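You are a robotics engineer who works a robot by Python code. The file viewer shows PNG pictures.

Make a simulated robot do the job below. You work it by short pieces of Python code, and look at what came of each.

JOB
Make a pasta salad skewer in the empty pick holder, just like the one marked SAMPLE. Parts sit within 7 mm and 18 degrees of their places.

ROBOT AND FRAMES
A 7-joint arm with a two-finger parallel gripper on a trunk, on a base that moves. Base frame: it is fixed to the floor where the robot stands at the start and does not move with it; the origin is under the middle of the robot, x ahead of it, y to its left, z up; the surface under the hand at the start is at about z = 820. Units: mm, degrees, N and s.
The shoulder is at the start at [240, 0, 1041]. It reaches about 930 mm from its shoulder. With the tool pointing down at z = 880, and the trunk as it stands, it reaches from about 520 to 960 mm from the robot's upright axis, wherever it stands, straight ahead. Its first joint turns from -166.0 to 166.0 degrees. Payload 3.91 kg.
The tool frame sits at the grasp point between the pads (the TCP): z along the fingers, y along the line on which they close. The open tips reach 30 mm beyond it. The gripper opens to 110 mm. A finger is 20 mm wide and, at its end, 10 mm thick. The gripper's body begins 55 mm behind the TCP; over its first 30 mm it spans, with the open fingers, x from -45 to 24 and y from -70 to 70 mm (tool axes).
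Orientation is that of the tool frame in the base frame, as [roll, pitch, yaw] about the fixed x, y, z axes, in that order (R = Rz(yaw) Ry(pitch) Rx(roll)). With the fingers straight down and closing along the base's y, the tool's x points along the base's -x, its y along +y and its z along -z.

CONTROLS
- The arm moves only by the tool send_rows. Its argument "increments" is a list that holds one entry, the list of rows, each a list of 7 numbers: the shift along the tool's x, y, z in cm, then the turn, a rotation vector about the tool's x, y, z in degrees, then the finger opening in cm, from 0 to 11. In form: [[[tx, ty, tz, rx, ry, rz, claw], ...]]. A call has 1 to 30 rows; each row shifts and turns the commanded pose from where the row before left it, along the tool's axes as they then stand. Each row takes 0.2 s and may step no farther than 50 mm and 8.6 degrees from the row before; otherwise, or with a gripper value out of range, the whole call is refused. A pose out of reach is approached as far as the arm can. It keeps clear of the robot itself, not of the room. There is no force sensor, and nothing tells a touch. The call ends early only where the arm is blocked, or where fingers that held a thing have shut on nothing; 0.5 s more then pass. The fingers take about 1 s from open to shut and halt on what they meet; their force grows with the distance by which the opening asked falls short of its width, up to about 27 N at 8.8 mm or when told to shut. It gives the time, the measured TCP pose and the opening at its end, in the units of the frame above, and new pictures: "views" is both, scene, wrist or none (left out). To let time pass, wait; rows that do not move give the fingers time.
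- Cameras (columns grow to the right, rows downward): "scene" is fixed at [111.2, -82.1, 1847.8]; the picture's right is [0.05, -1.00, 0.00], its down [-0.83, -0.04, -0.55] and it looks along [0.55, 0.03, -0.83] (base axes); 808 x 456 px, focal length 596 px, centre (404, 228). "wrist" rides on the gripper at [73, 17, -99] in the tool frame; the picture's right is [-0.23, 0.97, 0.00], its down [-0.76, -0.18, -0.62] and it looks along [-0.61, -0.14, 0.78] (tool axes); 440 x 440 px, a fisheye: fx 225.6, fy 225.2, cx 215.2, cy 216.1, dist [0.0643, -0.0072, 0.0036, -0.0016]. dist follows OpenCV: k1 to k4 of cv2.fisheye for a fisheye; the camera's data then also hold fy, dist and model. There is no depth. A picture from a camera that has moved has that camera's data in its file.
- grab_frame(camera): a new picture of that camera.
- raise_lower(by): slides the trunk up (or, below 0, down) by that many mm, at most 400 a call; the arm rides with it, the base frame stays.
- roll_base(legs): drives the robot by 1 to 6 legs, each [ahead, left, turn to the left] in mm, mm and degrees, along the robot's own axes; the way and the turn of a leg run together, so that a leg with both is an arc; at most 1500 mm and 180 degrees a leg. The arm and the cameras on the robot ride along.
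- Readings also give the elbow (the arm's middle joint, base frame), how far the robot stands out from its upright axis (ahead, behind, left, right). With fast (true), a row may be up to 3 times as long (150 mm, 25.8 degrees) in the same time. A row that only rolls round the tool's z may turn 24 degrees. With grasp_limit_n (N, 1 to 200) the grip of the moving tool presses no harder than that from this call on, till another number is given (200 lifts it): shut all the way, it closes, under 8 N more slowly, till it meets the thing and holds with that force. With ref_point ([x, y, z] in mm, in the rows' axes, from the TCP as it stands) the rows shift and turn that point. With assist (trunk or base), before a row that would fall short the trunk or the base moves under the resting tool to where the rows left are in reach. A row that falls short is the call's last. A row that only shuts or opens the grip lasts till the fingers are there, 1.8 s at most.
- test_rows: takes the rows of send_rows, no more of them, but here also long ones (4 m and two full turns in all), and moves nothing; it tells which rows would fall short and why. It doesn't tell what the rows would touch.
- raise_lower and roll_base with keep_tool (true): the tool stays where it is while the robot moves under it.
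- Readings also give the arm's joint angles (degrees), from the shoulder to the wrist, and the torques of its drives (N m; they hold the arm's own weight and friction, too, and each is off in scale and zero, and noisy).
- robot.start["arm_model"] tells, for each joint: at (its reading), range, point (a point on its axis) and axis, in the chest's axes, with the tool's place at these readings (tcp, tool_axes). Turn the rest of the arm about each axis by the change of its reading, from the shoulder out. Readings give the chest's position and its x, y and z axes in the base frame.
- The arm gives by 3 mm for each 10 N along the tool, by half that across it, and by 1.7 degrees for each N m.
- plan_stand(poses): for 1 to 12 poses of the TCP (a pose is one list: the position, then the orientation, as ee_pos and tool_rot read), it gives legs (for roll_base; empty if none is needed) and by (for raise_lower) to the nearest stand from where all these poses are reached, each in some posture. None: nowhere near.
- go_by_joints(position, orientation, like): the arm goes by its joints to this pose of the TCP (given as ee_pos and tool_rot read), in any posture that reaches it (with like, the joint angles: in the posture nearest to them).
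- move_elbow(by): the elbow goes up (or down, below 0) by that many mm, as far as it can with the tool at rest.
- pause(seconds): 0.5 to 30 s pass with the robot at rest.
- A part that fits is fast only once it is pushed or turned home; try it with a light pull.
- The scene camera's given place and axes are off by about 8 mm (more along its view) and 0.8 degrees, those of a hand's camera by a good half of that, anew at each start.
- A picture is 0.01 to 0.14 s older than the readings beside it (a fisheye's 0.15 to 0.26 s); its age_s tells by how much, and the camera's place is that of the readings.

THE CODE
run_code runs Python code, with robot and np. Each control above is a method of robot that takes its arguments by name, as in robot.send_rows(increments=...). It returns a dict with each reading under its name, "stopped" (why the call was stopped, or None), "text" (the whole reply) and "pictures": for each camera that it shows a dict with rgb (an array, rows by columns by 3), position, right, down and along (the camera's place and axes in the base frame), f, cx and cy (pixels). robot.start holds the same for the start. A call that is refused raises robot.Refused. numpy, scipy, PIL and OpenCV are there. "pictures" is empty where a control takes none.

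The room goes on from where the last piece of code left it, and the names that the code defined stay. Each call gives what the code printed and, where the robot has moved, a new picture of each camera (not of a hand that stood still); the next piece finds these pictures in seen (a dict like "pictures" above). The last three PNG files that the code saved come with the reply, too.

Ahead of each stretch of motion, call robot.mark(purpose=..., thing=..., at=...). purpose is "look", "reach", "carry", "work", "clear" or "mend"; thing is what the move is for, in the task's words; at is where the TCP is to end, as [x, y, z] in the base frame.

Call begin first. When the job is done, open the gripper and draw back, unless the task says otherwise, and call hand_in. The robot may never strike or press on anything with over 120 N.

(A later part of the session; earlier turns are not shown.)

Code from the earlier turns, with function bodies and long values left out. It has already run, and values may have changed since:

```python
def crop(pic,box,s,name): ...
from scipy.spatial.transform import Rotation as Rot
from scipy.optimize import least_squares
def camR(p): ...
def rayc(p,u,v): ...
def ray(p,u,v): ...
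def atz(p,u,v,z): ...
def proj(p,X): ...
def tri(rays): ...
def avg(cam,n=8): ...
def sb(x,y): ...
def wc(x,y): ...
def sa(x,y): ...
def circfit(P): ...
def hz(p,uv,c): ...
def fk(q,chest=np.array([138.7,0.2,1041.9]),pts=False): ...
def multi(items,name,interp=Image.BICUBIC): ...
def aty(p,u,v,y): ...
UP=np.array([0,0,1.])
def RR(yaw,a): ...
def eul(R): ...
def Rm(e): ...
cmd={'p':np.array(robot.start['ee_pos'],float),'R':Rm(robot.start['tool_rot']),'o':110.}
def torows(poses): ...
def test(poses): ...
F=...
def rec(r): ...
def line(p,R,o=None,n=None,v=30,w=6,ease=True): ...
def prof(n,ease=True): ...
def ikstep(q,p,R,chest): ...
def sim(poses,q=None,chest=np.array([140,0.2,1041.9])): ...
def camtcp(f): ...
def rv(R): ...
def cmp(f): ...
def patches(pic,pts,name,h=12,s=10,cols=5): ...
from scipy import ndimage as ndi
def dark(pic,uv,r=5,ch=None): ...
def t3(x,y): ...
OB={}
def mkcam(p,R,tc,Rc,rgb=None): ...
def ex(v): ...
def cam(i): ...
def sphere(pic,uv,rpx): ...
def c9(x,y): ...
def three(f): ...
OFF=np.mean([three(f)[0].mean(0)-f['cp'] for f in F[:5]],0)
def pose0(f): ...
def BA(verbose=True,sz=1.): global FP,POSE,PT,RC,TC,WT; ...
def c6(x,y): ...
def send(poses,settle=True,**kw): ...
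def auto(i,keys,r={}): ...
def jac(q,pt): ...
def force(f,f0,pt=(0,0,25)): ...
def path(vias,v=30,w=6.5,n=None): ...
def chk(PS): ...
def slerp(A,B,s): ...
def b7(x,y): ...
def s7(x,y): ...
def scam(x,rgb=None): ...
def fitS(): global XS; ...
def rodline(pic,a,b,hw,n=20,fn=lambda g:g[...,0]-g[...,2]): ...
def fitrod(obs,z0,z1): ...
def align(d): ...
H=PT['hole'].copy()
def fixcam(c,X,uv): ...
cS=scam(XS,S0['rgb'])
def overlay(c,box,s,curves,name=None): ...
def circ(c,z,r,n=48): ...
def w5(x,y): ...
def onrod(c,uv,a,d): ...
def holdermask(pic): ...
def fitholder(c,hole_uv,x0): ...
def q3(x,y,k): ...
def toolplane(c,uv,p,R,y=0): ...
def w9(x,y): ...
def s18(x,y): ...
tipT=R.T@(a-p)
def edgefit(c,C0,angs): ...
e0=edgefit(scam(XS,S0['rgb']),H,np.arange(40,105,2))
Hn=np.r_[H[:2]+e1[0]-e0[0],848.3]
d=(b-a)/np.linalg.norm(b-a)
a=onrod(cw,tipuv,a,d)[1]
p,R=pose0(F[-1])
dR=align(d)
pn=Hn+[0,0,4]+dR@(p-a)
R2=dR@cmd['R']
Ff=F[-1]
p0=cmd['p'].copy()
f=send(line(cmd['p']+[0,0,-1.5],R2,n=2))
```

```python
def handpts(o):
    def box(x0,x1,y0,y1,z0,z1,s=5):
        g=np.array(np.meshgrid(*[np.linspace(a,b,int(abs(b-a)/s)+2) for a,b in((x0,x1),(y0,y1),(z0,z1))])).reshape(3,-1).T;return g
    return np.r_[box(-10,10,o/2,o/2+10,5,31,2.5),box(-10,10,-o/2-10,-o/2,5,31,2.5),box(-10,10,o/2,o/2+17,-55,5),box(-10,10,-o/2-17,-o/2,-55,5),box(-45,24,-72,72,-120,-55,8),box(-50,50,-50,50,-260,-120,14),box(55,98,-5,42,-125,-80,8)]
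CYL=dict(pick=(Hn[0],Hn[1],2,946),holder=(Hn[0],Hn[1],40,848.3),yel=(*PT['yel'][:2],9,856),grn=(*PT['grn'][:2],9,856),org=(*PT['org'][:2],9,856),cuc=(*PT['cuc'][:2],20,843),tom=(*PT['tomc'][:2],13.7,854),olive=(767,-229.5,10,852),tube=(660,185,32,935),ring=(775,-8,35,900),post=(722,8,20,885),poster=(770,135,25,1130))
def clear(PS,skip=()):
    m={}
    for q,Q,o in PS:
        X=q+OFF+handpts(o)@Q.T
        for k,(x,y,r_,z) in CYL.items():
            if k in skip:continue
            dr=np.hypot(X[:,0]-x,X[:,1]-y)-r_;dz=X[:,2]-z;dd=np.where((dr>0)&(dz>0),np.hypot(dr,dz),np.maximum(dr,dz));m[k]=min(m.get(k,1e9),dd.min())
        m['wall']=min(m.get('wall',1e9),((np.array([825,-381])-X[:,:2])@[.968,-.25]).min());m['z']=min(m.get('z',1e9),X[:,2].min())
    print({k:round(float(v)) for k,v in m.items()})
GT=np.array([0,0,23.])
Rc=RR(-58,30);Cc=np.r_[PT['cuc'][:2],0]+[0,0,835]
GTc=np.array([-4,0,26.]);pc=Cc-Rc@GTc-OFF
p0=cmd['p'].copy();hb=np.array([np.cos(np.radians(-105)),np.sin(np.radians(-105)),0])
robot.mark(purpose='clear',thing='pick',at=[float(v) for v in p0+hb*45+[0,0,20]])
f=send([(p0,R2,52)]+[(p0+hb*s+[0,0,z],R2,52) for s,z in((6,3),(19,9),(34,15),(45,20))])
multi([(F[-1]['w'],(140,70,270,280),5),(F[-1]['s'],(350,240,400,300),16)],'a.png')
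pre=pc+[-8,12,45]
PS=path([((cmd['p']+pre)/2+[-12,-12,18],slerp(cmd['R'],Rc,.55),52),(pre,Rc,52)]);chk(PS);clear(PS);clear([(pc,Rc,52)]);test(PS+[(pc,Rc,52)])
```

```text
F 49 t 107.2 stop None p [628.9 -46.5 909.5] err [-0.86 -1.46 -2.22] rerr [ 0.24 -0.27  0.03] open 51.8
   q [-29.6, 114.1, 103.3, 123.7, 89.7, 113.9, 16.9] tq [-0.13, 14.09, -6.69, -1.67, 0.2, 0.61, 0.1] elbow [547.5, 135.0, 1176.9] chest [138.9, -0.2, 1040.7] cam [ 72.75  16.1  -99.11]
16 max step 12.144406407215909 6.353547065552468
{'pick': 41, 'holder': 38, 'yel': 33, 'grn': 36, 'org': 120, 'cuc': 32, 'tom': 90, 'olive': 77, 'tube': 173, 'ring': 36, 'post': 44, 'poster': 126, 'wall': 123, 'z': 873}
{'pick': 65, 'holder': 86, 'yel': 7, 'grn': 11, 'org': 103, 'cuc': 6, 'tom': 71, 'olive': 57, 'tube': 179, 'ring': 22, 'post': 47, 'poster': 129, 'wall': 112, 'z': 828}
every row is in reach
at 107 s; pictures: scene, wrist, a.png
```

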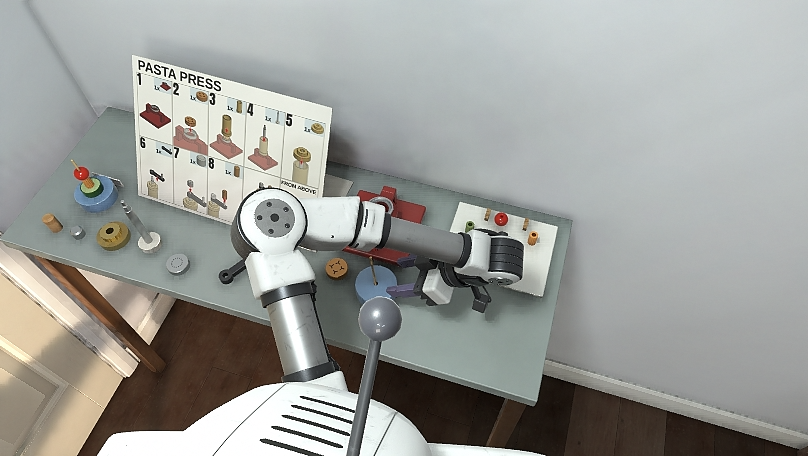

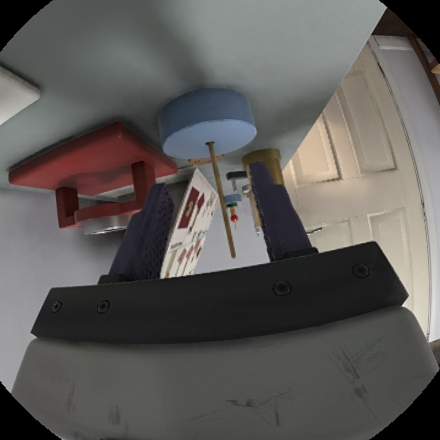

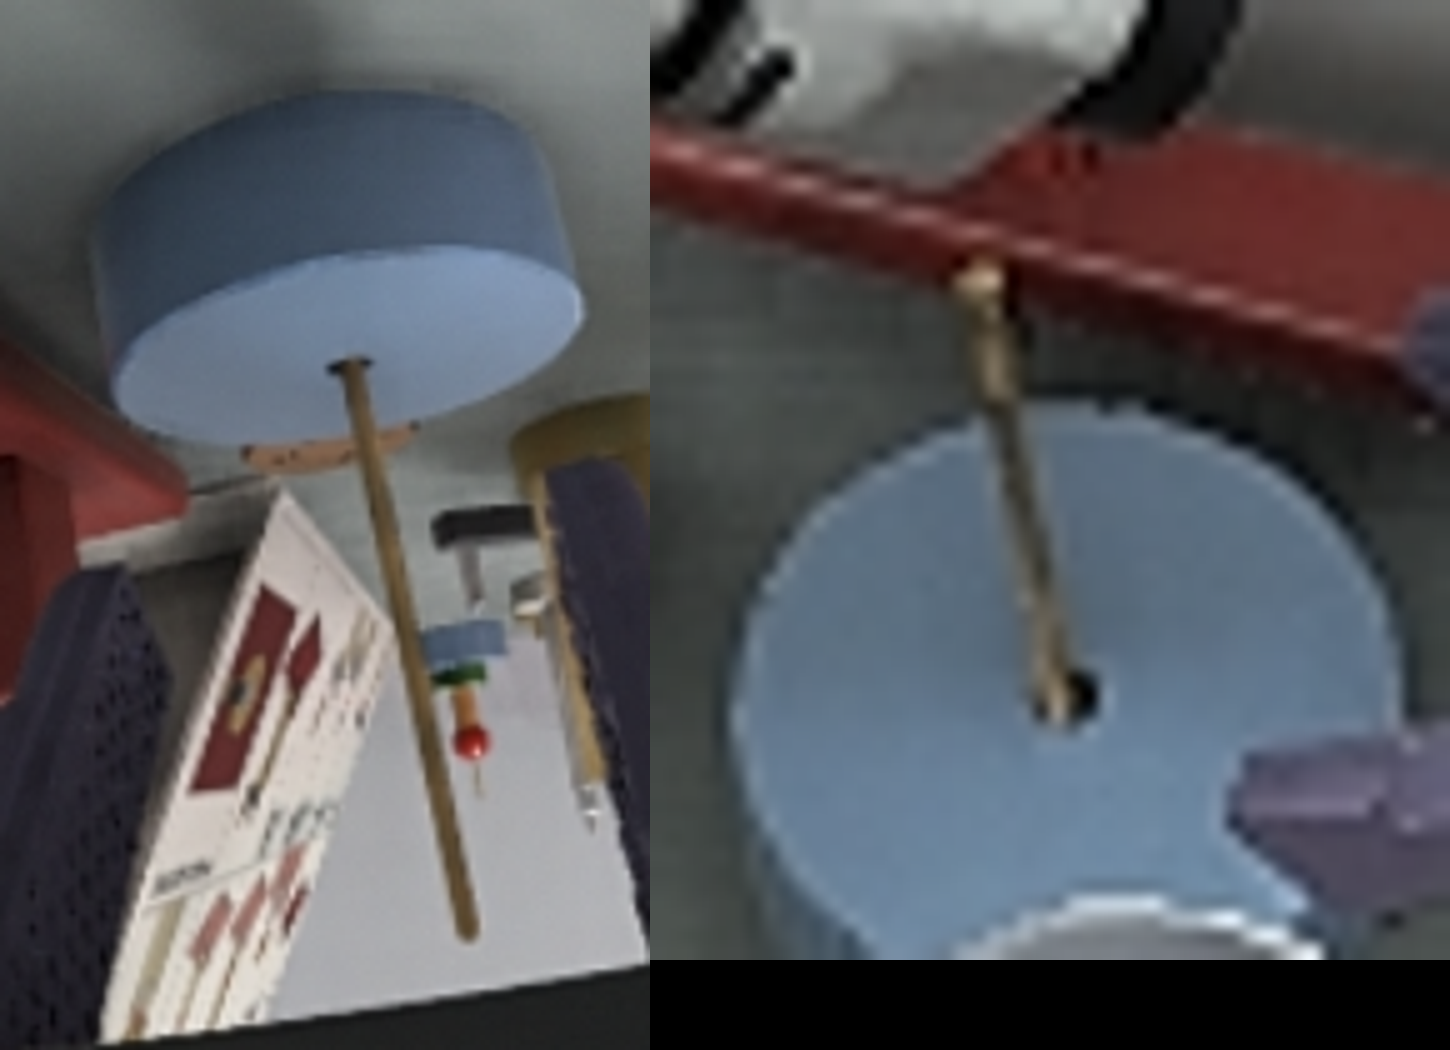

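```python
def v5(x,y):return (140+(x+.5)/5-.5,70+(y+.5)/5-.5)
def s16(x,y):return (350+(x-650+.5)/16-.5,240+(y+.5)/16-.5)
cs=scam(XS,F[49]['s']['rgb']);e1=edgefit(cs,Hn,np.arange(40,105,2));print(H[:2]+e1[0]-e0[0],atz(cs,*s16(1064,699),848.3))
cw=fixcam(cam(49),Hn,v5(350,366))
Uw=np.r_[rodline(cw,v5(356,385),v5(362,410),5,5),rodline(cw,v5(436,780),v5(465,925),6,15)];Us=rodline(cs,s16(1008,450),s16(1047,640),3,13)
a,b=fitrod([(cs,Us),(cw,Uw)],848.3,946.3);dp=(b-a)/np.linalg.norm(b-a);TOP=onrod(cw,v5(467,942),a,dp)[1];print(a,TOP,dp,onrod(cs,s16(980,281),a,dp));BASE=a.copy()
robot.mark(purpose='reach',thing='cucumber slice',at=[float(v) for v in pc])
f=send(PS);cmp(f)
c=cam(-1);print(proj(c,PT['cuc']))
crop(f['w'],(60,60,340,300),4,'a.png')
```

```text
[645.24  12.89] [644.14  13.4  848.3 ]
rms 0.07081537971933542
[644.82  14.09 848.3 ] [644.69  18.02 946.08] [-0.    0.04  1.  ] (np.float64(94.87289226481245), array([644.69,  17.9 , 943.1 ]))
F 50 t 111.3 stop None p [ 713.3 -144.5  903.9] err [ 0.1  -0.05 -2.03] rerr [ 0.05 -0.07  0.15] open 51.8
   q [-51.0, 85.7, 81.4, 119.4, 95.0, 70.1, -10.7] tq [-0.21, 14.86, -8.71, 0.33, 0.05, -0.71, 0.12] elbow [492.2, 259.2, 1022.1] chest [140.2, -1.0, 1043.4] cam [ 73.92  16.88 -98.92]
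ee [ 0.1  -0.05 -2.03] [ 0.05 -0.07  0.15] cam [ 0.69 -0.54 -1.61] [ 0.12 -0.09  0.1 ] fk [-0.34 -1.12 -3.97] [ 0.03 -0.04  0.1 ]
[212.87 172.66]
at 111 s; pictures: scene, wrist, a.png
```

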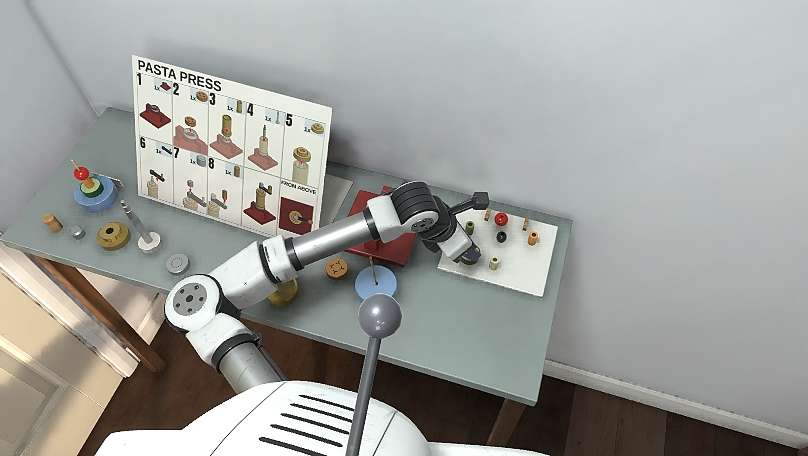

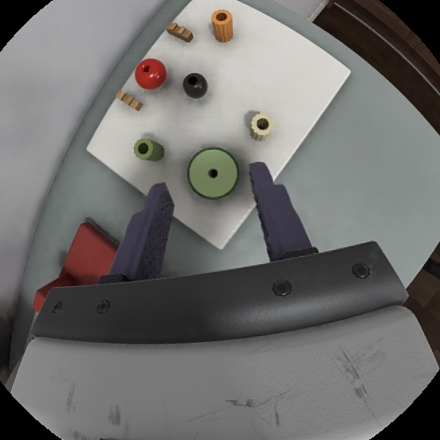

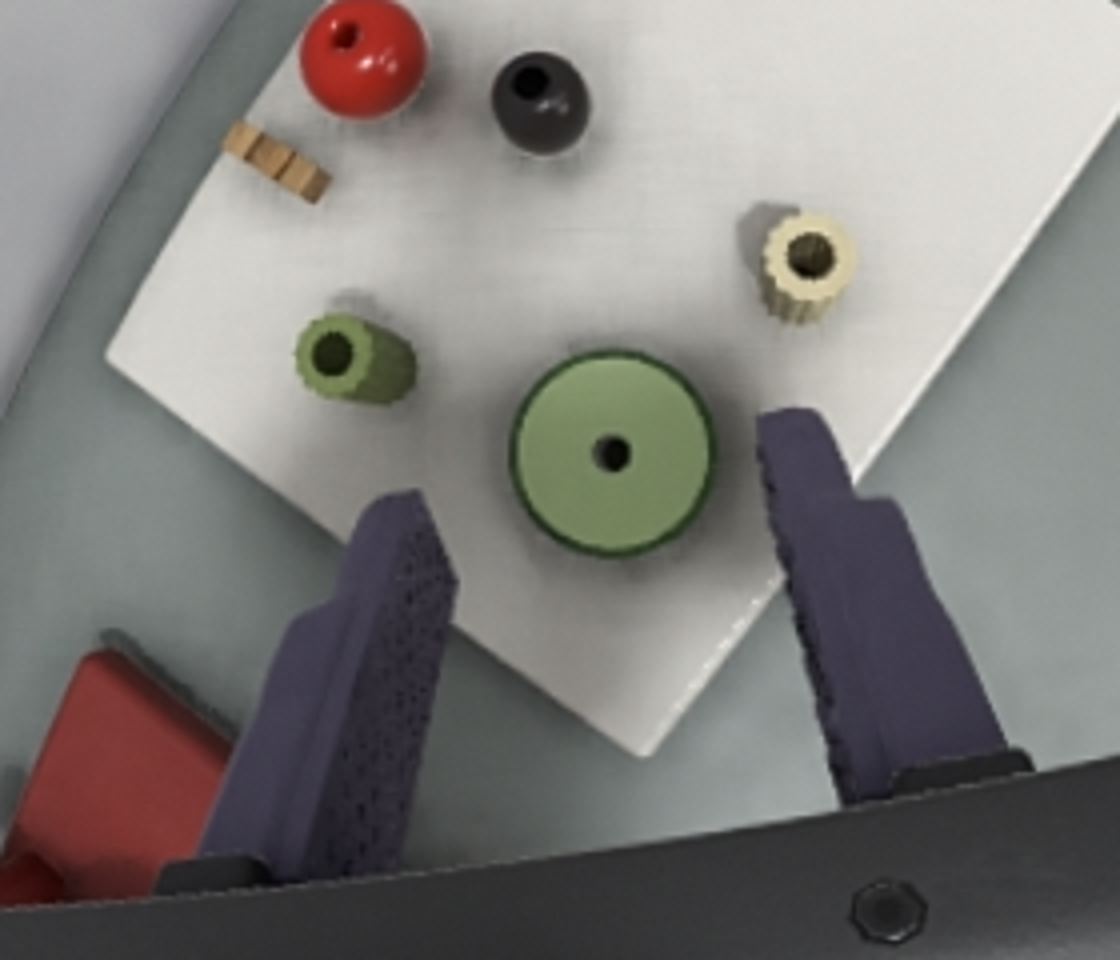

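```python
def three(f):
    p,R=camtcp(f);a,B=fk(f['r']['joint angles'],np.array([140.2,0.3,CZ if f['r']['time']>108 else 1040.5]))
    return np.array([f['p'],p,a]),Rot.from_matrix([f['R'],R,B]).mean().as_matrix()
CZ=1042.5
print(f['r']['trunk travel left (down, up)'],F[49]['r']['trunk travel left (down, up)'])
def ringfit(c,C0,z,r0,ch,angs=np.arange(0,360,6),w=2.5,sign=1,n=UP):
    g=ch(c['rgb'].astype(float));P=[]
    for t in np.radians(angs):
        rs=np.arange(r0-w,r0+w,.05);X=np.c_[C0[0]+rs*np.cos(t),C0[1]+rs*np.sin(t),rs*0+z];u=proj(c,X);I=ndi.map_coordinates(g,[u[:,1],u[:,0]],order=3)
        P.append(X[np.argmax(sign*np.gradient(I)),:2])
    P=np.array(P);s=least_squares(lambda x:np.linalg.norm(P-x[:2],axis=1)-x[2],[*C0[:2],r0],loss='cauchy',f_scale=.2);return s.x,np.median(abs(s.fun))
c=cam(50);x,e_=ringfit(c,PT['cuc'],843,20.5,lambda g:g[...,2]);print(x,e_,ringfit(c,x,843,3.6,lambda g:g[...,1]-g[...,2],w=1.5))
OB[50]=auto(50,['org','tomc','grn','yel']);OB[50]['cuc']=proj(c,[*x[:2],843]);BA(False)
off=POSE[50][0]-cmd['p'];print(off)
pc=np.r_[PT['cuc'][:2],837.3]-Rc@GTc-off
f=send(path([(pc+[0,0,22],Rc,54),(pc+[0,0,16],Rc,54)],n=4),settle=False)
c=cam(-1);overlay(c,(100,90,320,280),5,[circ(PT['cuc'],843,20.5)],'a.png')
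```

```text
[-556.0, 127.0] [-556.0, 127.0]
[ 725.95 -164.67   20.79] 0.08729733572868348 (array([ 726.  , -164.7 ,    3.51]), np.float64(0.15137276287648382))
cost 31.476487572879435 cam [-1.23  2.66  4.84 -0.36 -0.47  0.1  -0.55  0.8  -0.5   0.25  0.67  0.22] [0.32 0.22 0.46 0.07 0.07 0.07 0.14 0.15 0.57 0.12 0.22 0.29]
bFL [ 859.26 -146.84  826.71] [0.73 0.59 0.83]
bFR [ 804.49 -348.07  826.68] [0.68 0.39 0.86]
bNR [ 640.56 -302.96  826.63] [0.66 0.71 0.94]
cuc [ 725.68 -164.92  842.71] [0.28 0.3  0.51]
grn [ 782.64 -165.36  855.61] [0.36 0.29 0.51]
hole [645.37  17.59 847.9 ] [0.29 0.52 0.5 ]
org [ 763.46 -290.67  855.62] [0.39 0.25 0.54]
pF [ 793.72 -339.87  828.72] [0.7  0.42 0.9 ]
pN [ 678.03 -305.85  828.78] [0.44 0.41 0.94]
tFR [ 825.29 -381.16  821.09] [1.02 0.55 1.23]
tNR [ 442.36 -278.8   821.13] [0.78 0.93 1.27]
tomc [ 808.5  -230.12  839.84] [0.42 0.25 0.57]
yel [ 702.7  -212.11  855.66] [0.28 0.27 0.51]
[-0.35 -0.72 -1.66]
F 51 t 112.6 stop None p [ 719.5 -156.5  877.4] err [-1.48 -0.39 -2.07] rerr [ 0.  -0.   0.1] open 54.8
   q [-49.3, 84.0, 84.7, 118.0, 98.5, 68.0, -11.1] tq [0.09, 14.44, -8.76, 1.24, 0.13, -0.76, 0.04] elbow [500.4, 250.5, 1011.0] chest [140.2, -1.0, 1043.4] cam [ 74.65  17.04 -97.55]
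at 113 s; pictures: scene, wrist, a.png
```

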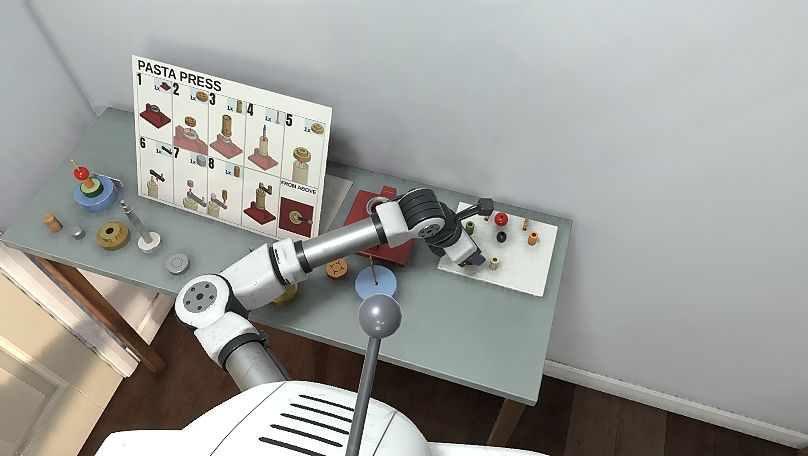

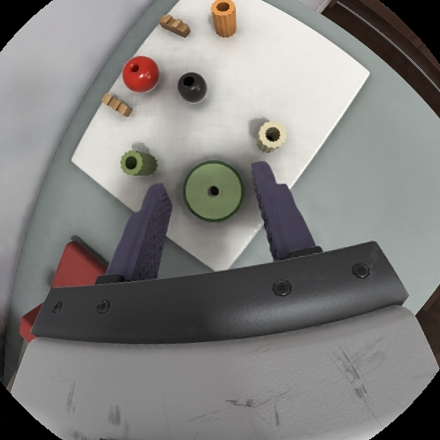

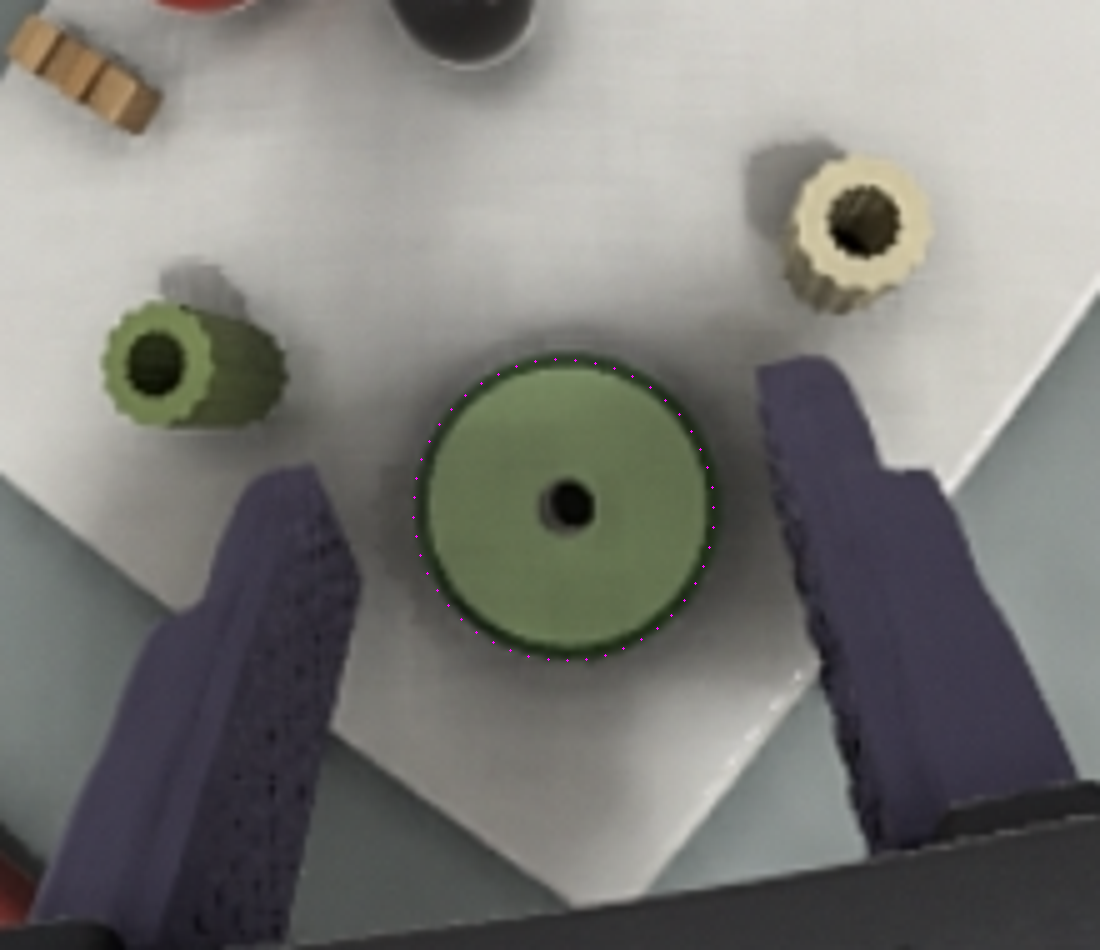

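```python
f=send(line(pc,Rc,54,n=3)+[(pc,Rc,54),(pc,Rc,0)],grasp_limit_n=12);cmp(f)
i=len(F)-1;OB[i]=auto(i,['tomc','grn','yel']);patches(f['w'],OB[i],'b.png');BA(False)
c=cam(i);zt=PT['cuc'][2];x,e_=ringfit(c,PT['cuc'],zt,19,lambda g:g[...,1],sign=-1,w=2);print(x,e_)
p,R=POSE[i];topT=R.T@(np.r_[x[:2],zt]-p);upT=R.T@UP;print(topT,upT);IG=i
overlay(c,(100,90,320,280),5,[circ(x,zt,x[2]),circ(x,zt,3.5,12)],'a.png')
```

```text
F 52 t 115.8 stop None p [ 720.8 -156.7  860.8] err [-0.18 -0.59 -2.67] rerr [ 0.05 -0.07  0.05] open 39.5
   q [-49.4, 82.9, 86.5, 117.9, 100.2, 67.0, -10.9] tq [-0.27, 14.65, -8.89, 1.16, 0.09, -0.73, 0.09] elbow [499.0, 248.8, 998.2] chest [140.2, -1.0, 1043.4] cam [ 72.55  17.27 -98.9 ]
ee [-0.18 -0.59 -2.67] [ 0.05 -0.07  0.05] cam [-0.49 -0.22 -2.94] [ 0.15 -0.13  0.08] fk [-0.51 -0.69 -5.38] [ 0.13 -0.02  0.08]
cost 31.95802889921885 cam [-1.2   2.63  4.77 -0.37 -0.48  0.09 -0.54  0.82 -0.51  0.25  0.66  0.22] [0.31 0.22 0.42 0.07 0.07 0.07 0.14 0.15 0.54 0.12 0.22 0.29]
bFL [ 859.24 -146.83  826.67] [0.71 0.58 0.79]
bFR [ 804.48 -348.08  826.65] [0.66 0.38 0.83]
bNR [ 640.53 -302.97  826.6 ] [0.65 0.71 0.91]
cuc [ 725.65 -164.91  842.7 ] [0.26 0.29 0.48]
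grn [ 782.59 -165.38  855.62] [0.32 0.26 0.47]
hole [645.34  17.61 847.86] [0.28 0.51 0.48]
org [ 763.43 -290.67  855.63] [0.36 0.25 0.5 ]
pF [ 793.71 -339.88  828.69] [0.68 0.42 0.87]
pN [ 677.99 -305.86  828.76] [0.43 0.41 0.91]
tFR [ 825.27 -381.18  821.08] [1.02 0.55 1.22]
tNR [ 442.3  -278.82  821.12] [0.78 0.93 1.26]
tomc [ 808.48 -230.1   839.81] [0.37 0.23 0.51]
yel [ 702.66 -212.09  855.65] [0.26 0.26 0.46]
[ 726.13 -164.74   19.04] 0.08471726280083303
[-0.6  -0.12 20.55] [ 0.5  -0.   -0.87]
at 116 s; pictures: scene, wrist, b.png, a.png
```

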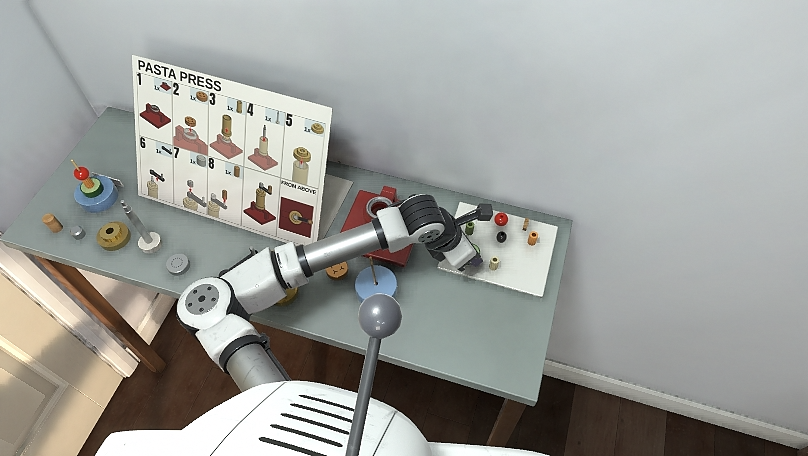

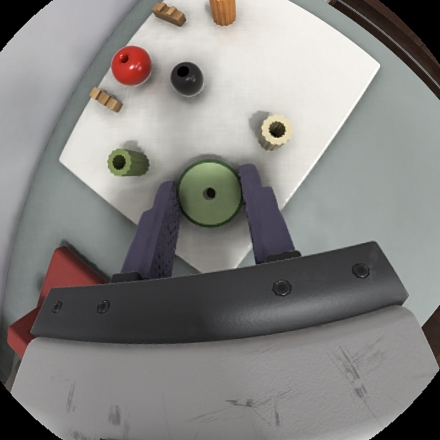

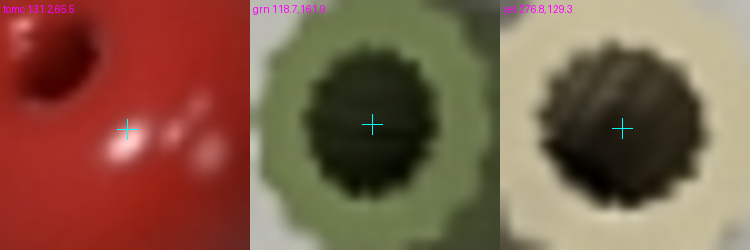

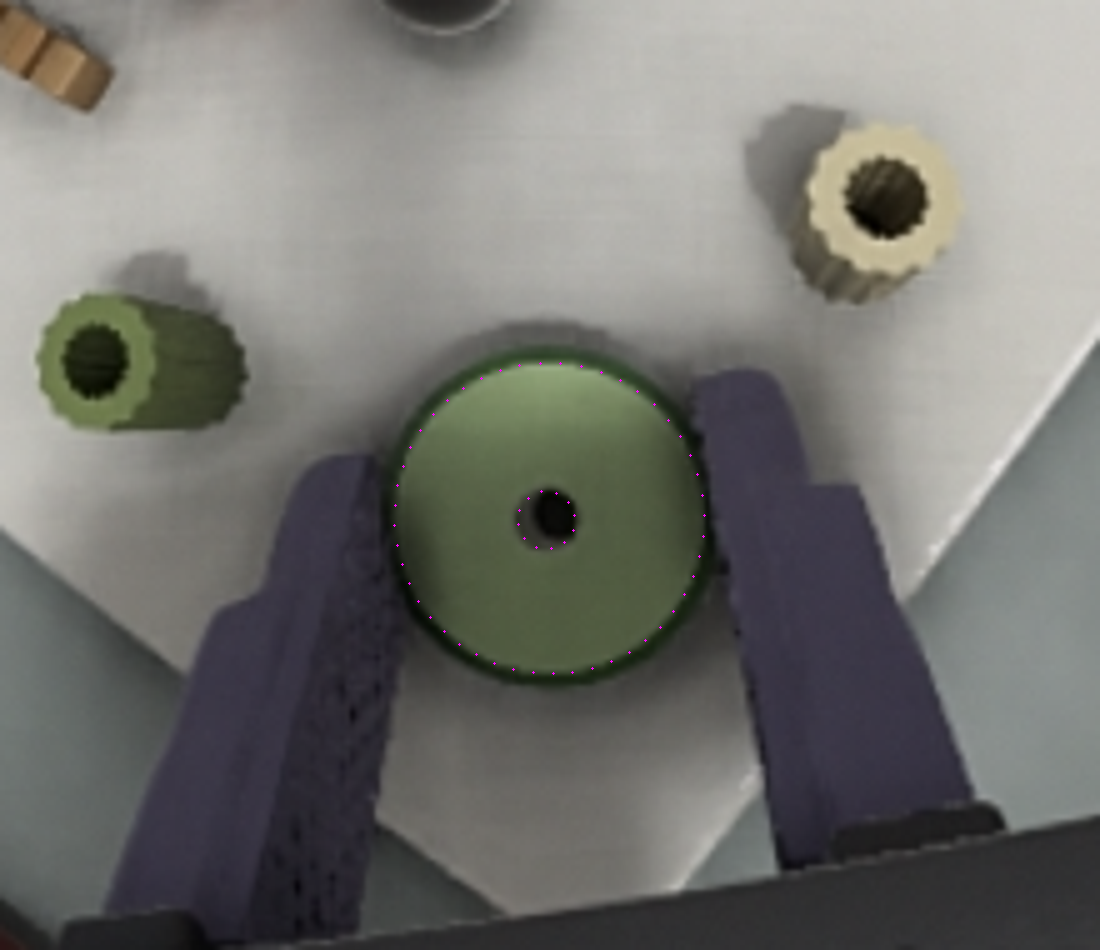

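```python
CZ=1043.2
botT=topT-16*upT
Rt=Rot.from_rotvec(np.cross(Rc@upT,dp)*.5).as_matrix()@Rc
pt_=TOP+[0,0,12]-Rt@botT-OFF;p0=cmd['p'].copy();u=(pt_-p0)*[1,1,0];u/=np.linalg.norm(u)
PS=path([(p0+[0,0,30],Rc,0),(p0+u*45+[0,0,100],Rc,0),(pt_-u*36+[0,0,3],Rt,0)],v=28);chk(PS);clear(PS,['cuc']);test(PS+[(pt_,Rt,0),(pt_-[0,0,110],Rt,0)]);clear([(pt_+[0,-4,-110],Rt,54)],['cuc']);sim([(pt_,Rt,0),(pt_-[0,0,110],Rt,0)])
robot.mark(purpose='carry',thing='cucumber slice',at=[float(v) for v in pt_+[0,-4,-109]])
f=send(PS);cmp(f)
c=cam(-1);overlay(c,(140,140,290,290),7,[circ(TOP,TOP[2],2,8),circ(Hn,848,40)],'a.png');print(proj(c,TOP))
```

```text
11 max step 28.679163457406315 0.3042757441385037
{'pick': 32, 'holder': 91, 'yel': 28, 'grn': 33, 'org': 106, 'tom': 75, 'olive': 52, 'tube': 106, 'ring': 25, 'post': 53, 'poster': 75, 'wall': 113, 'z': 840}
every row is in reach
{'pick': 17, 'holder': 2, 'yel': 202, 'grn': 202, 'org': 299, 'tom': 267, 'olive': 247, 'tube': 18, 'ring': 61, 'post': 21, 'poster': 72, 'wall': 236, 'z': 850}
[-78.  85.  66. 127.  74.  81.   8.] 0.0 elbow [ 344.  346. 1028.] wrist [ 586.  118. 1169.]
[-83.  77.  81. 131.  88.  75.  12.] 0.0 elbow [320. 344. 965.] wrist [ 586.  118. 1059.]
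F 53 t 119.0 stop None p [653.1  -6.5 992.9] err [-1.51 -0.99 -3.51] rerr [-0.03  0.18  0.09] open 39.5
   q [-72.6, 85.6, 66.3, 126.0, 77.0, 80.9, 2.9] tq [-0.16, 13.62, -7.56, -0.66, -0.09, -0.76, 0.1] elbow [377.3, 336.0, 1030.1] chest [140.0, 0.8, 1043.5] cam [ 74.59  16.61 -99.65]
ee [-1.51 -0.99 -3.51] [-0.03  0.18  0.09] cam [-0.4  -1.27 -2.08] [0.14 0.06 0.2 ] fk [-0.88 -1.   -5.83] [0.05 0.13 0.15]
[216.52 238.96]
at 119 s; pictures: scene, wrist, a.png
```

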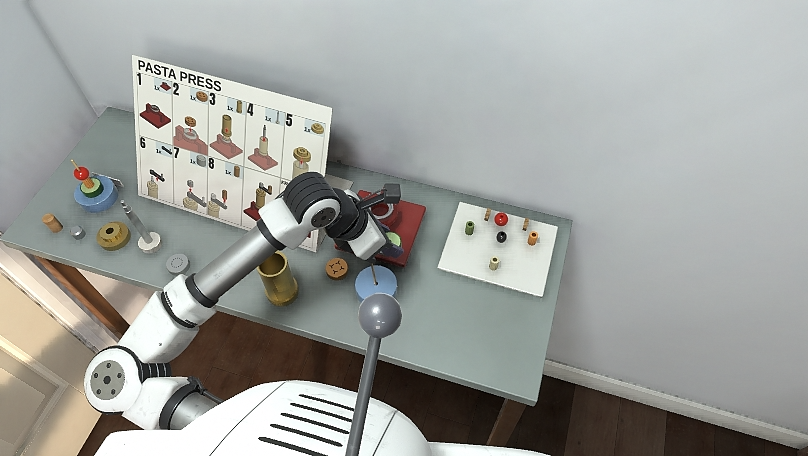

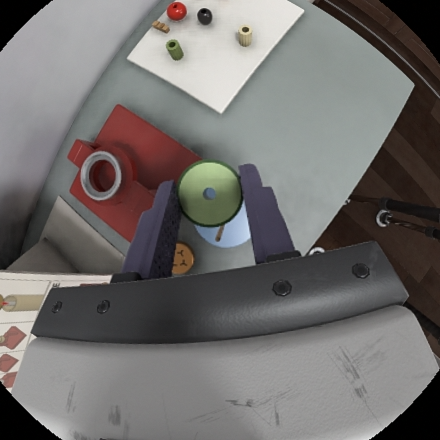

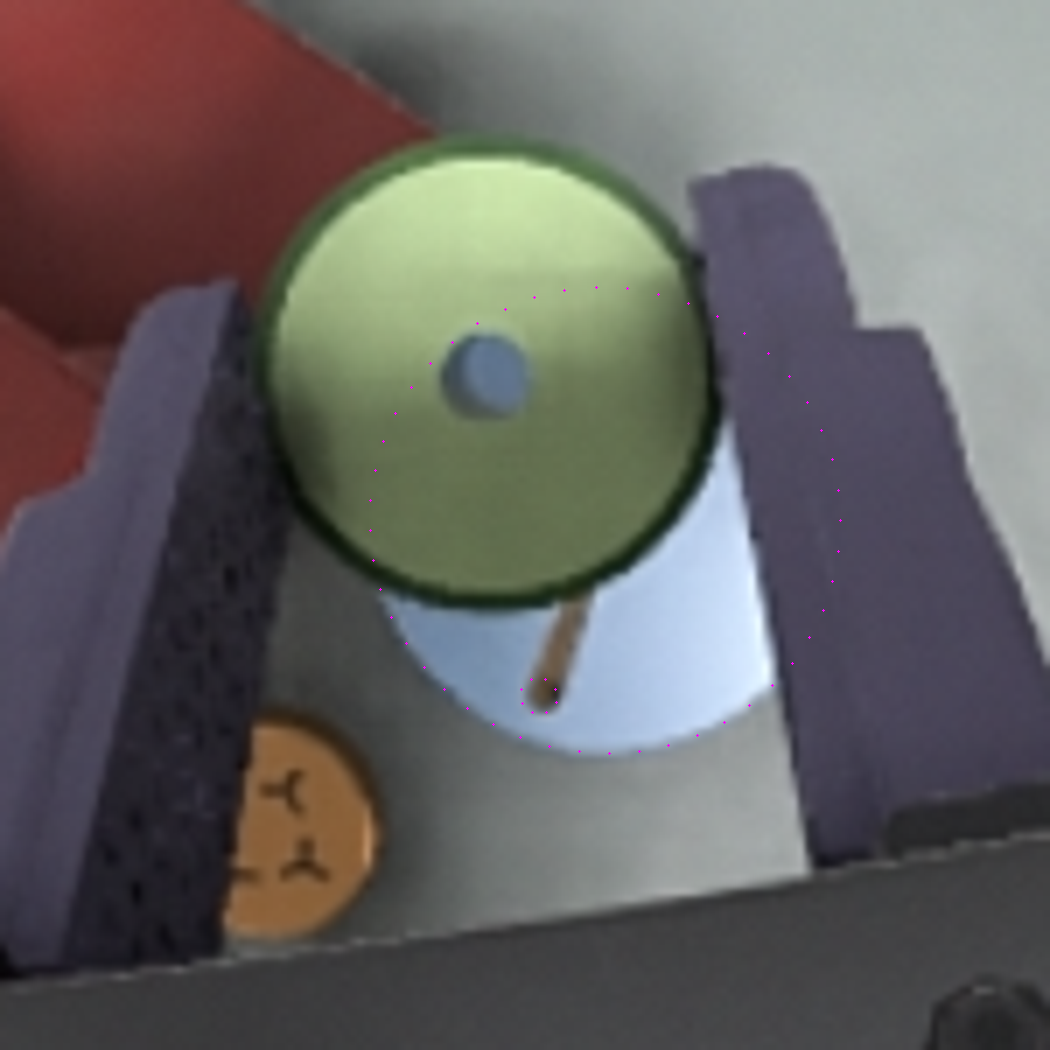

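```python
CZ=1044.0
tb=atz(cS,283,291,821);print(tb,hz(cS,(271.5,263.5),tb[:2]))
def z7(x,y):return (140+(x+.5)/7-.5,140+(y+.5)/7-.5)
c=cam(-1);T1=atz(c,*z7(544,696),945.5);print(T1,TOP);p,R=pose0(F[-1])
dl=np.r_[T1[:2],946+5]-(p+R@botT);print(dl)
p0=cmd['p'].copy()
f=send([(p0+dl*[a,a,b],Rt,0) for a,b in((.2,.05),(.6,.25),(.9,.65),(1,1))]);cmp(f)
c=cam(-1);p,R=pose0(F[-1]);Bw=p+R@botT;print(Bw)
im=overlay(c,(190,174,230,214),22,[circ(Bw,Bw[2],3.5,16),circ(Bw,946,2,8)],'a.png')
crop(f['s'],(340,215,420,300),10,'b.png')
```

```text
[634.17 193.75 821.  ] [633.57 194.92 927.12]
[644.13  18.07 945.5 ] [644.69  18.02 946.08]
[-14.93  33.26  -8.94]
F 54 t 120.8 stop None p [639.5  26.4 985. ] err [-0.18 -1.35 -2.47] rerr [-0.03  0.18  0.09] open 39.5
   q [-78.1, 83.2, 66.4, 127.3, 76.1, 82.4, 7.3] tq [-0.09, 13.88, -7.58, -0.48, -0.15, -0.79, 0.07] elbow [346.0, 346.3, 1018.6] chest [140.0, 0.8, 1043.5] cam [ 72.86  17.97 -98.68]
ee [-0.18 -1.35 -2.47] [-0.03  0.18  0.09] cam [-0.78 -1.74 -2.77] [0.04 0.08 0.12] fk [ 0.3  -1.36 -6.37] [0.09 0.21 0.25]
[644.78  17.75 950.85]
at 121 s; pictures: scene, wrist, a.png, b.png
```

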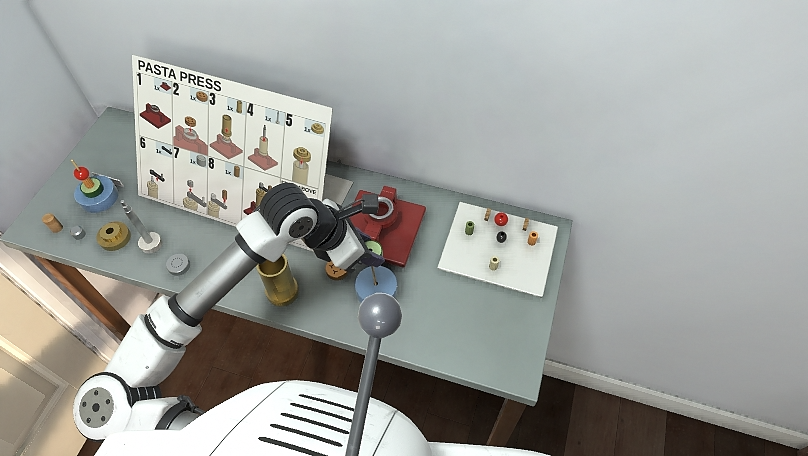

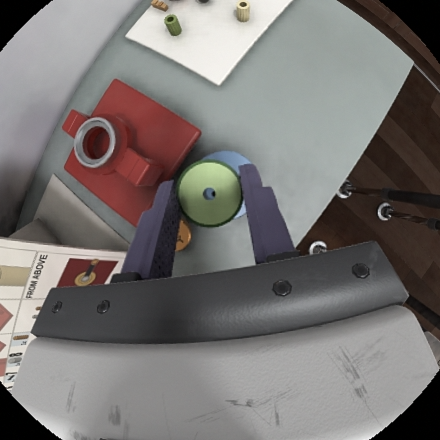

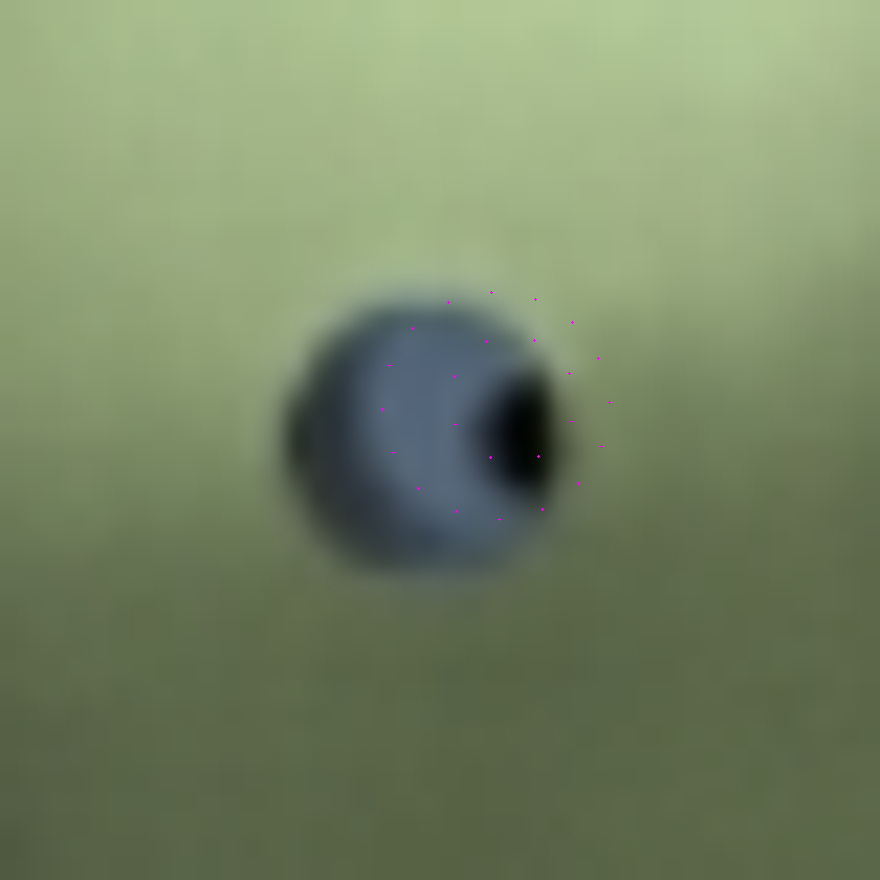

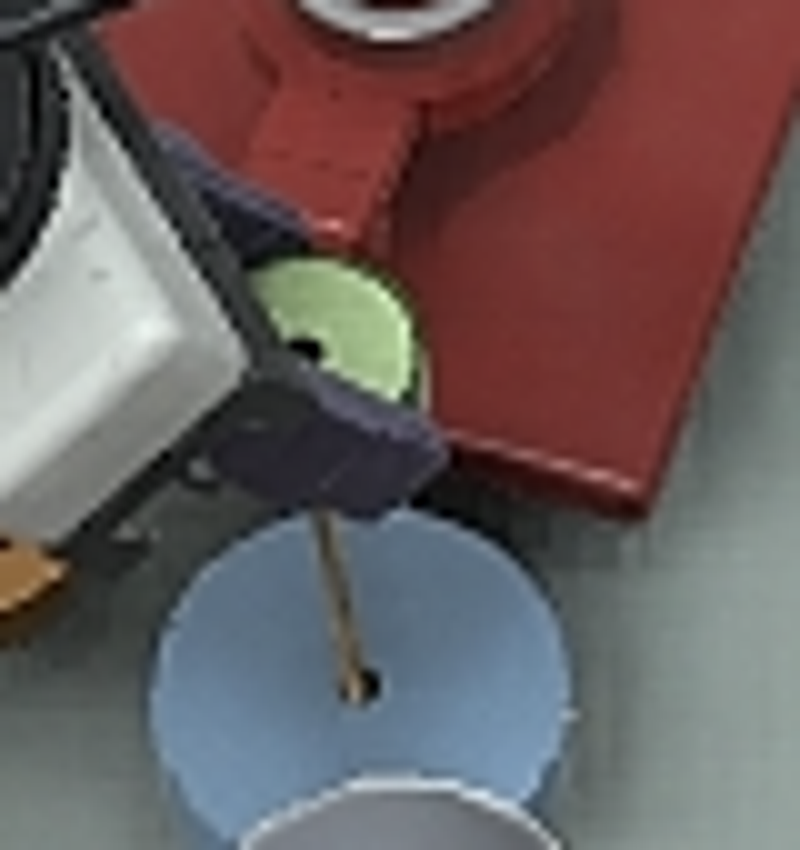

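```python
def z22(x,y):return (190+(x+.5)/22-.5,174+(y+.5)/22-.5)
dl=atz(c,*z22(535,432),946)-atz(c,*z22(502,402),946);print(dl)
f=send([(cmd['p']+dl+[0,0,-2],Rt,0),(cmd['p']+dl+[0,0,-4.5],Rt,0)]);cmp(f);force(f,F[54])
c=cam(-1);p,R=pose0(F[-1]);Bw=p+R@botT;print(Bw)
im=overlay(c,(190,174,230,214),22,[circ(Bw,Bw[2],3.5,16),circ(Bw,946,2,8)],'a.png')
```

```text
[-1.32  0.52  0.  ]
F 55 t 122.0 stop None p [637.7  25.7 980.4] err [-0.66 -2.57 -2.57] rerr [0.05 0.24 0.19] open 39.5
   q [-78.5, 82.7, 66.9, 127.9, 76.5, 82.2, 7.4] tq [-0.2, 13.69, -7.61, -0.59, -0.18, -0.78, 0.1] elbow [344.6, 344.7, 1014.3] chest [140.0, 0.8, 1043.5] cam [ 72.03  15.91 -99.11]
ee [-0.66 -2.57 -2.57] [0.05 0.24 0.19] cam [ 0.13 -1.01 -2.93] [0.15 0.07 0.21] fk [-0.64 -2.21 -6.51] [0.03 0.24 0.12]
ext force [ 0.06 -0.15 -0.15] res [-0.05 -0.22  0.03 -0.08 -0.04 -0.    0.03]
[643.16  17.86 946.23]
at 122 s; pictures: scene, wrist, a.png
```

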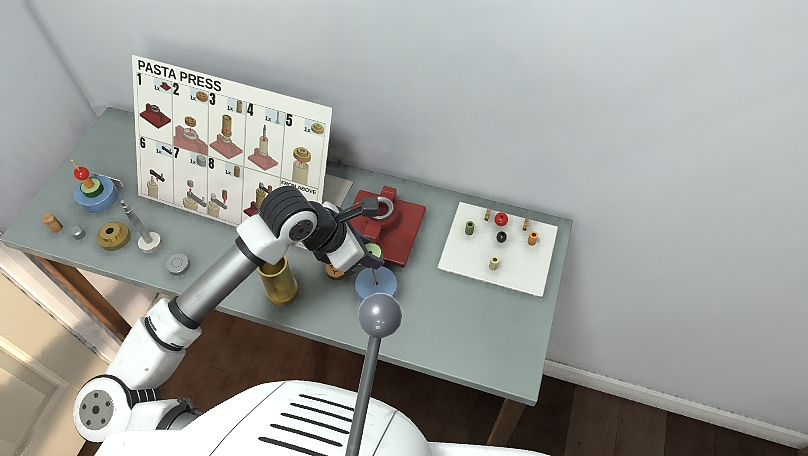

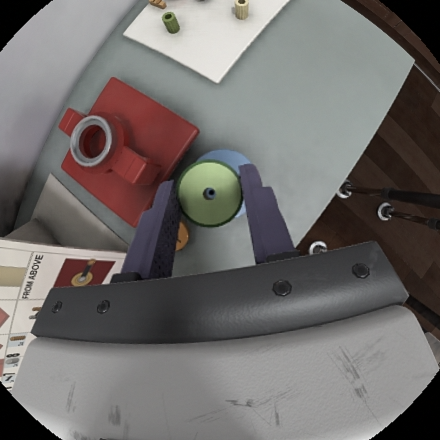

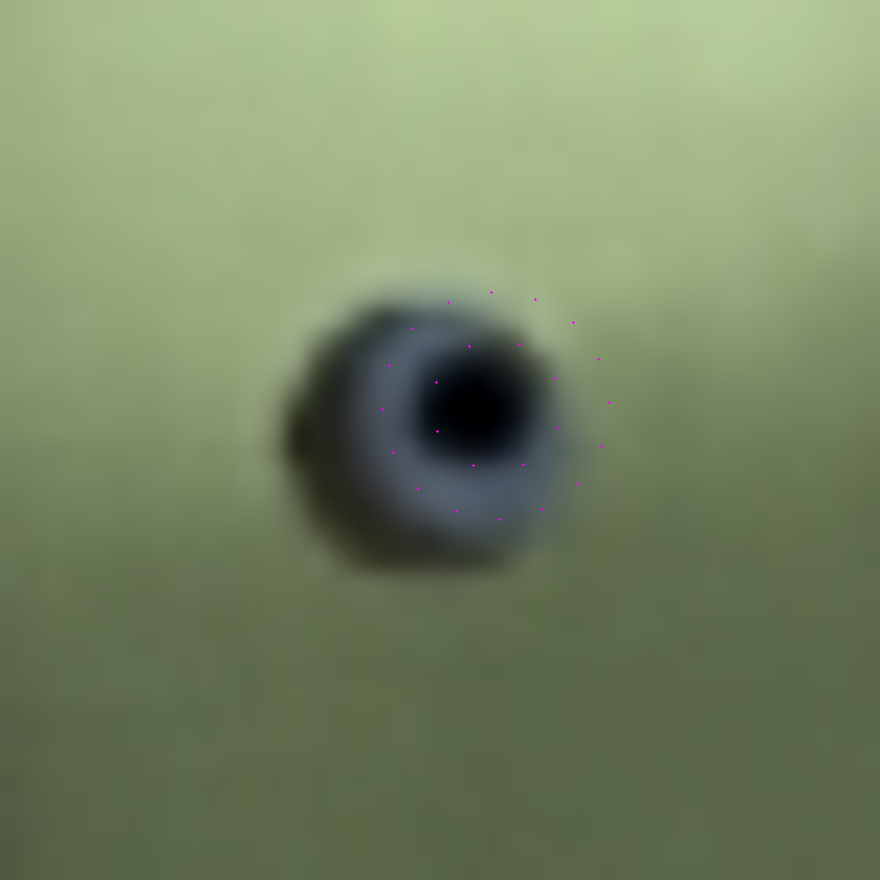

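```python
p0=cmd['p'].copy();dl=np.array([.6,-4.6,-97.3])
f=send([(p0+dl*s/97.3,Rt,0) for s in(2.5,6,12,20)],settle=False);force(f,F[55])
multi([(f['w'],(160,140,260,250),7),(f['s'],(340,215,420,300),8)],'a.png')
```

```text
F 56 t 123.2 stop None p [637.2  25.6 960.9] err [-1.29 -1.72 -2.07] rerr [0.05 0.24 0.09] open 39.5
   q [-79.2, 81.2, 69.3, 128.8, 78.8, 81.1, 8.0] tq [0.14, 13.4, -7.33, -0.53, -0.08, -0.79, 0.05] elbow [337.8, 344.3, 999.1] chest [140.0, 0.8, 1043.5] cam [ 73.15  16.41 -99.72]
ext force [-0.65  0.53  1.14] res [ 0.12 -0.15 -0.12  0.06  0.04  0.02 -0.05]
at 123 s; pictures: scene, wrist, a.png
```

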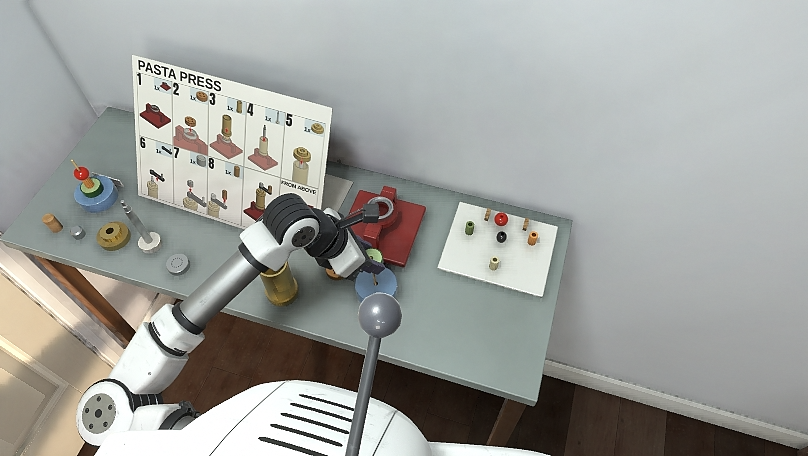

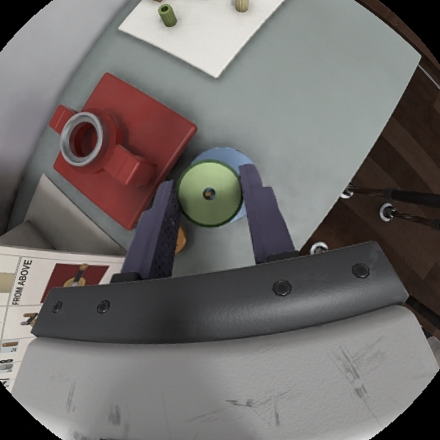

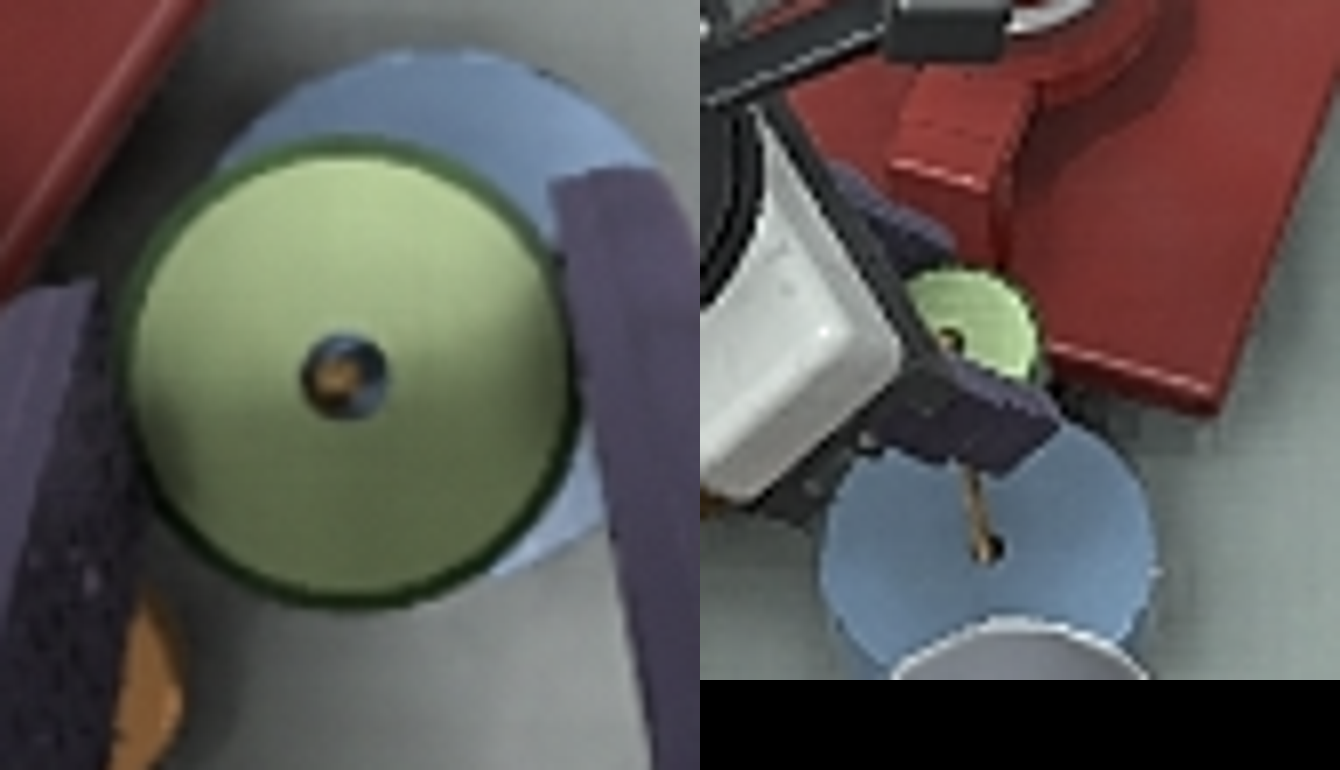

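```python
CYL['tube']=(634,194,33,928)
pe=p0+dl+Rt@botT-Rc@botT+[.3,0,0]
PS=line(pe,Rc,n=8);clear([(q,Q,54) for q,Q,o in PS],['cuc'])
f=send(PS);force(f,F[55]);p,R=pose0(f);print(p+R@botT)
multi([(f['w'],(130,110,290,270),5),(f['s'],(340,235,420,320),8)],'a.png')
```

```text
{'pick': 16, 'holder': 4, 'yel': 202, 'grn': 203, 'org': 299, 'tom': 267, 'olive': 248, 'tube': 34, 'ring': 62, 'post': 22, 'poster': 72, 'wall': 237, 'z': 853}
F 57 t 125.8 stop None p [638.9  22.1 883.8] err [-0.41 -0.92 -2.05] rerr [-0.18  0.09  0.2 ] open 39.5
   q [-81.6, 75.8, 80.4, 131.3, 89.3, 76.9, 9.8] tq [-0.18, 12.8, -7.72, 1.23, -0.17, -0.74, 0.1] elbow [326.9, 340.3, 962.0] chest [140.0, 0.8, 1043.5] cam [ 72.4   17.46 -99.22]
ext force [ 1.83  1.03 -0.88] res [-0.38 -0.72 -0.16  0.95  0.49  0.04  0.  ]
[643.58  13.83 849.56]
at 126 s; pictures: scene, wrist, a.png
```

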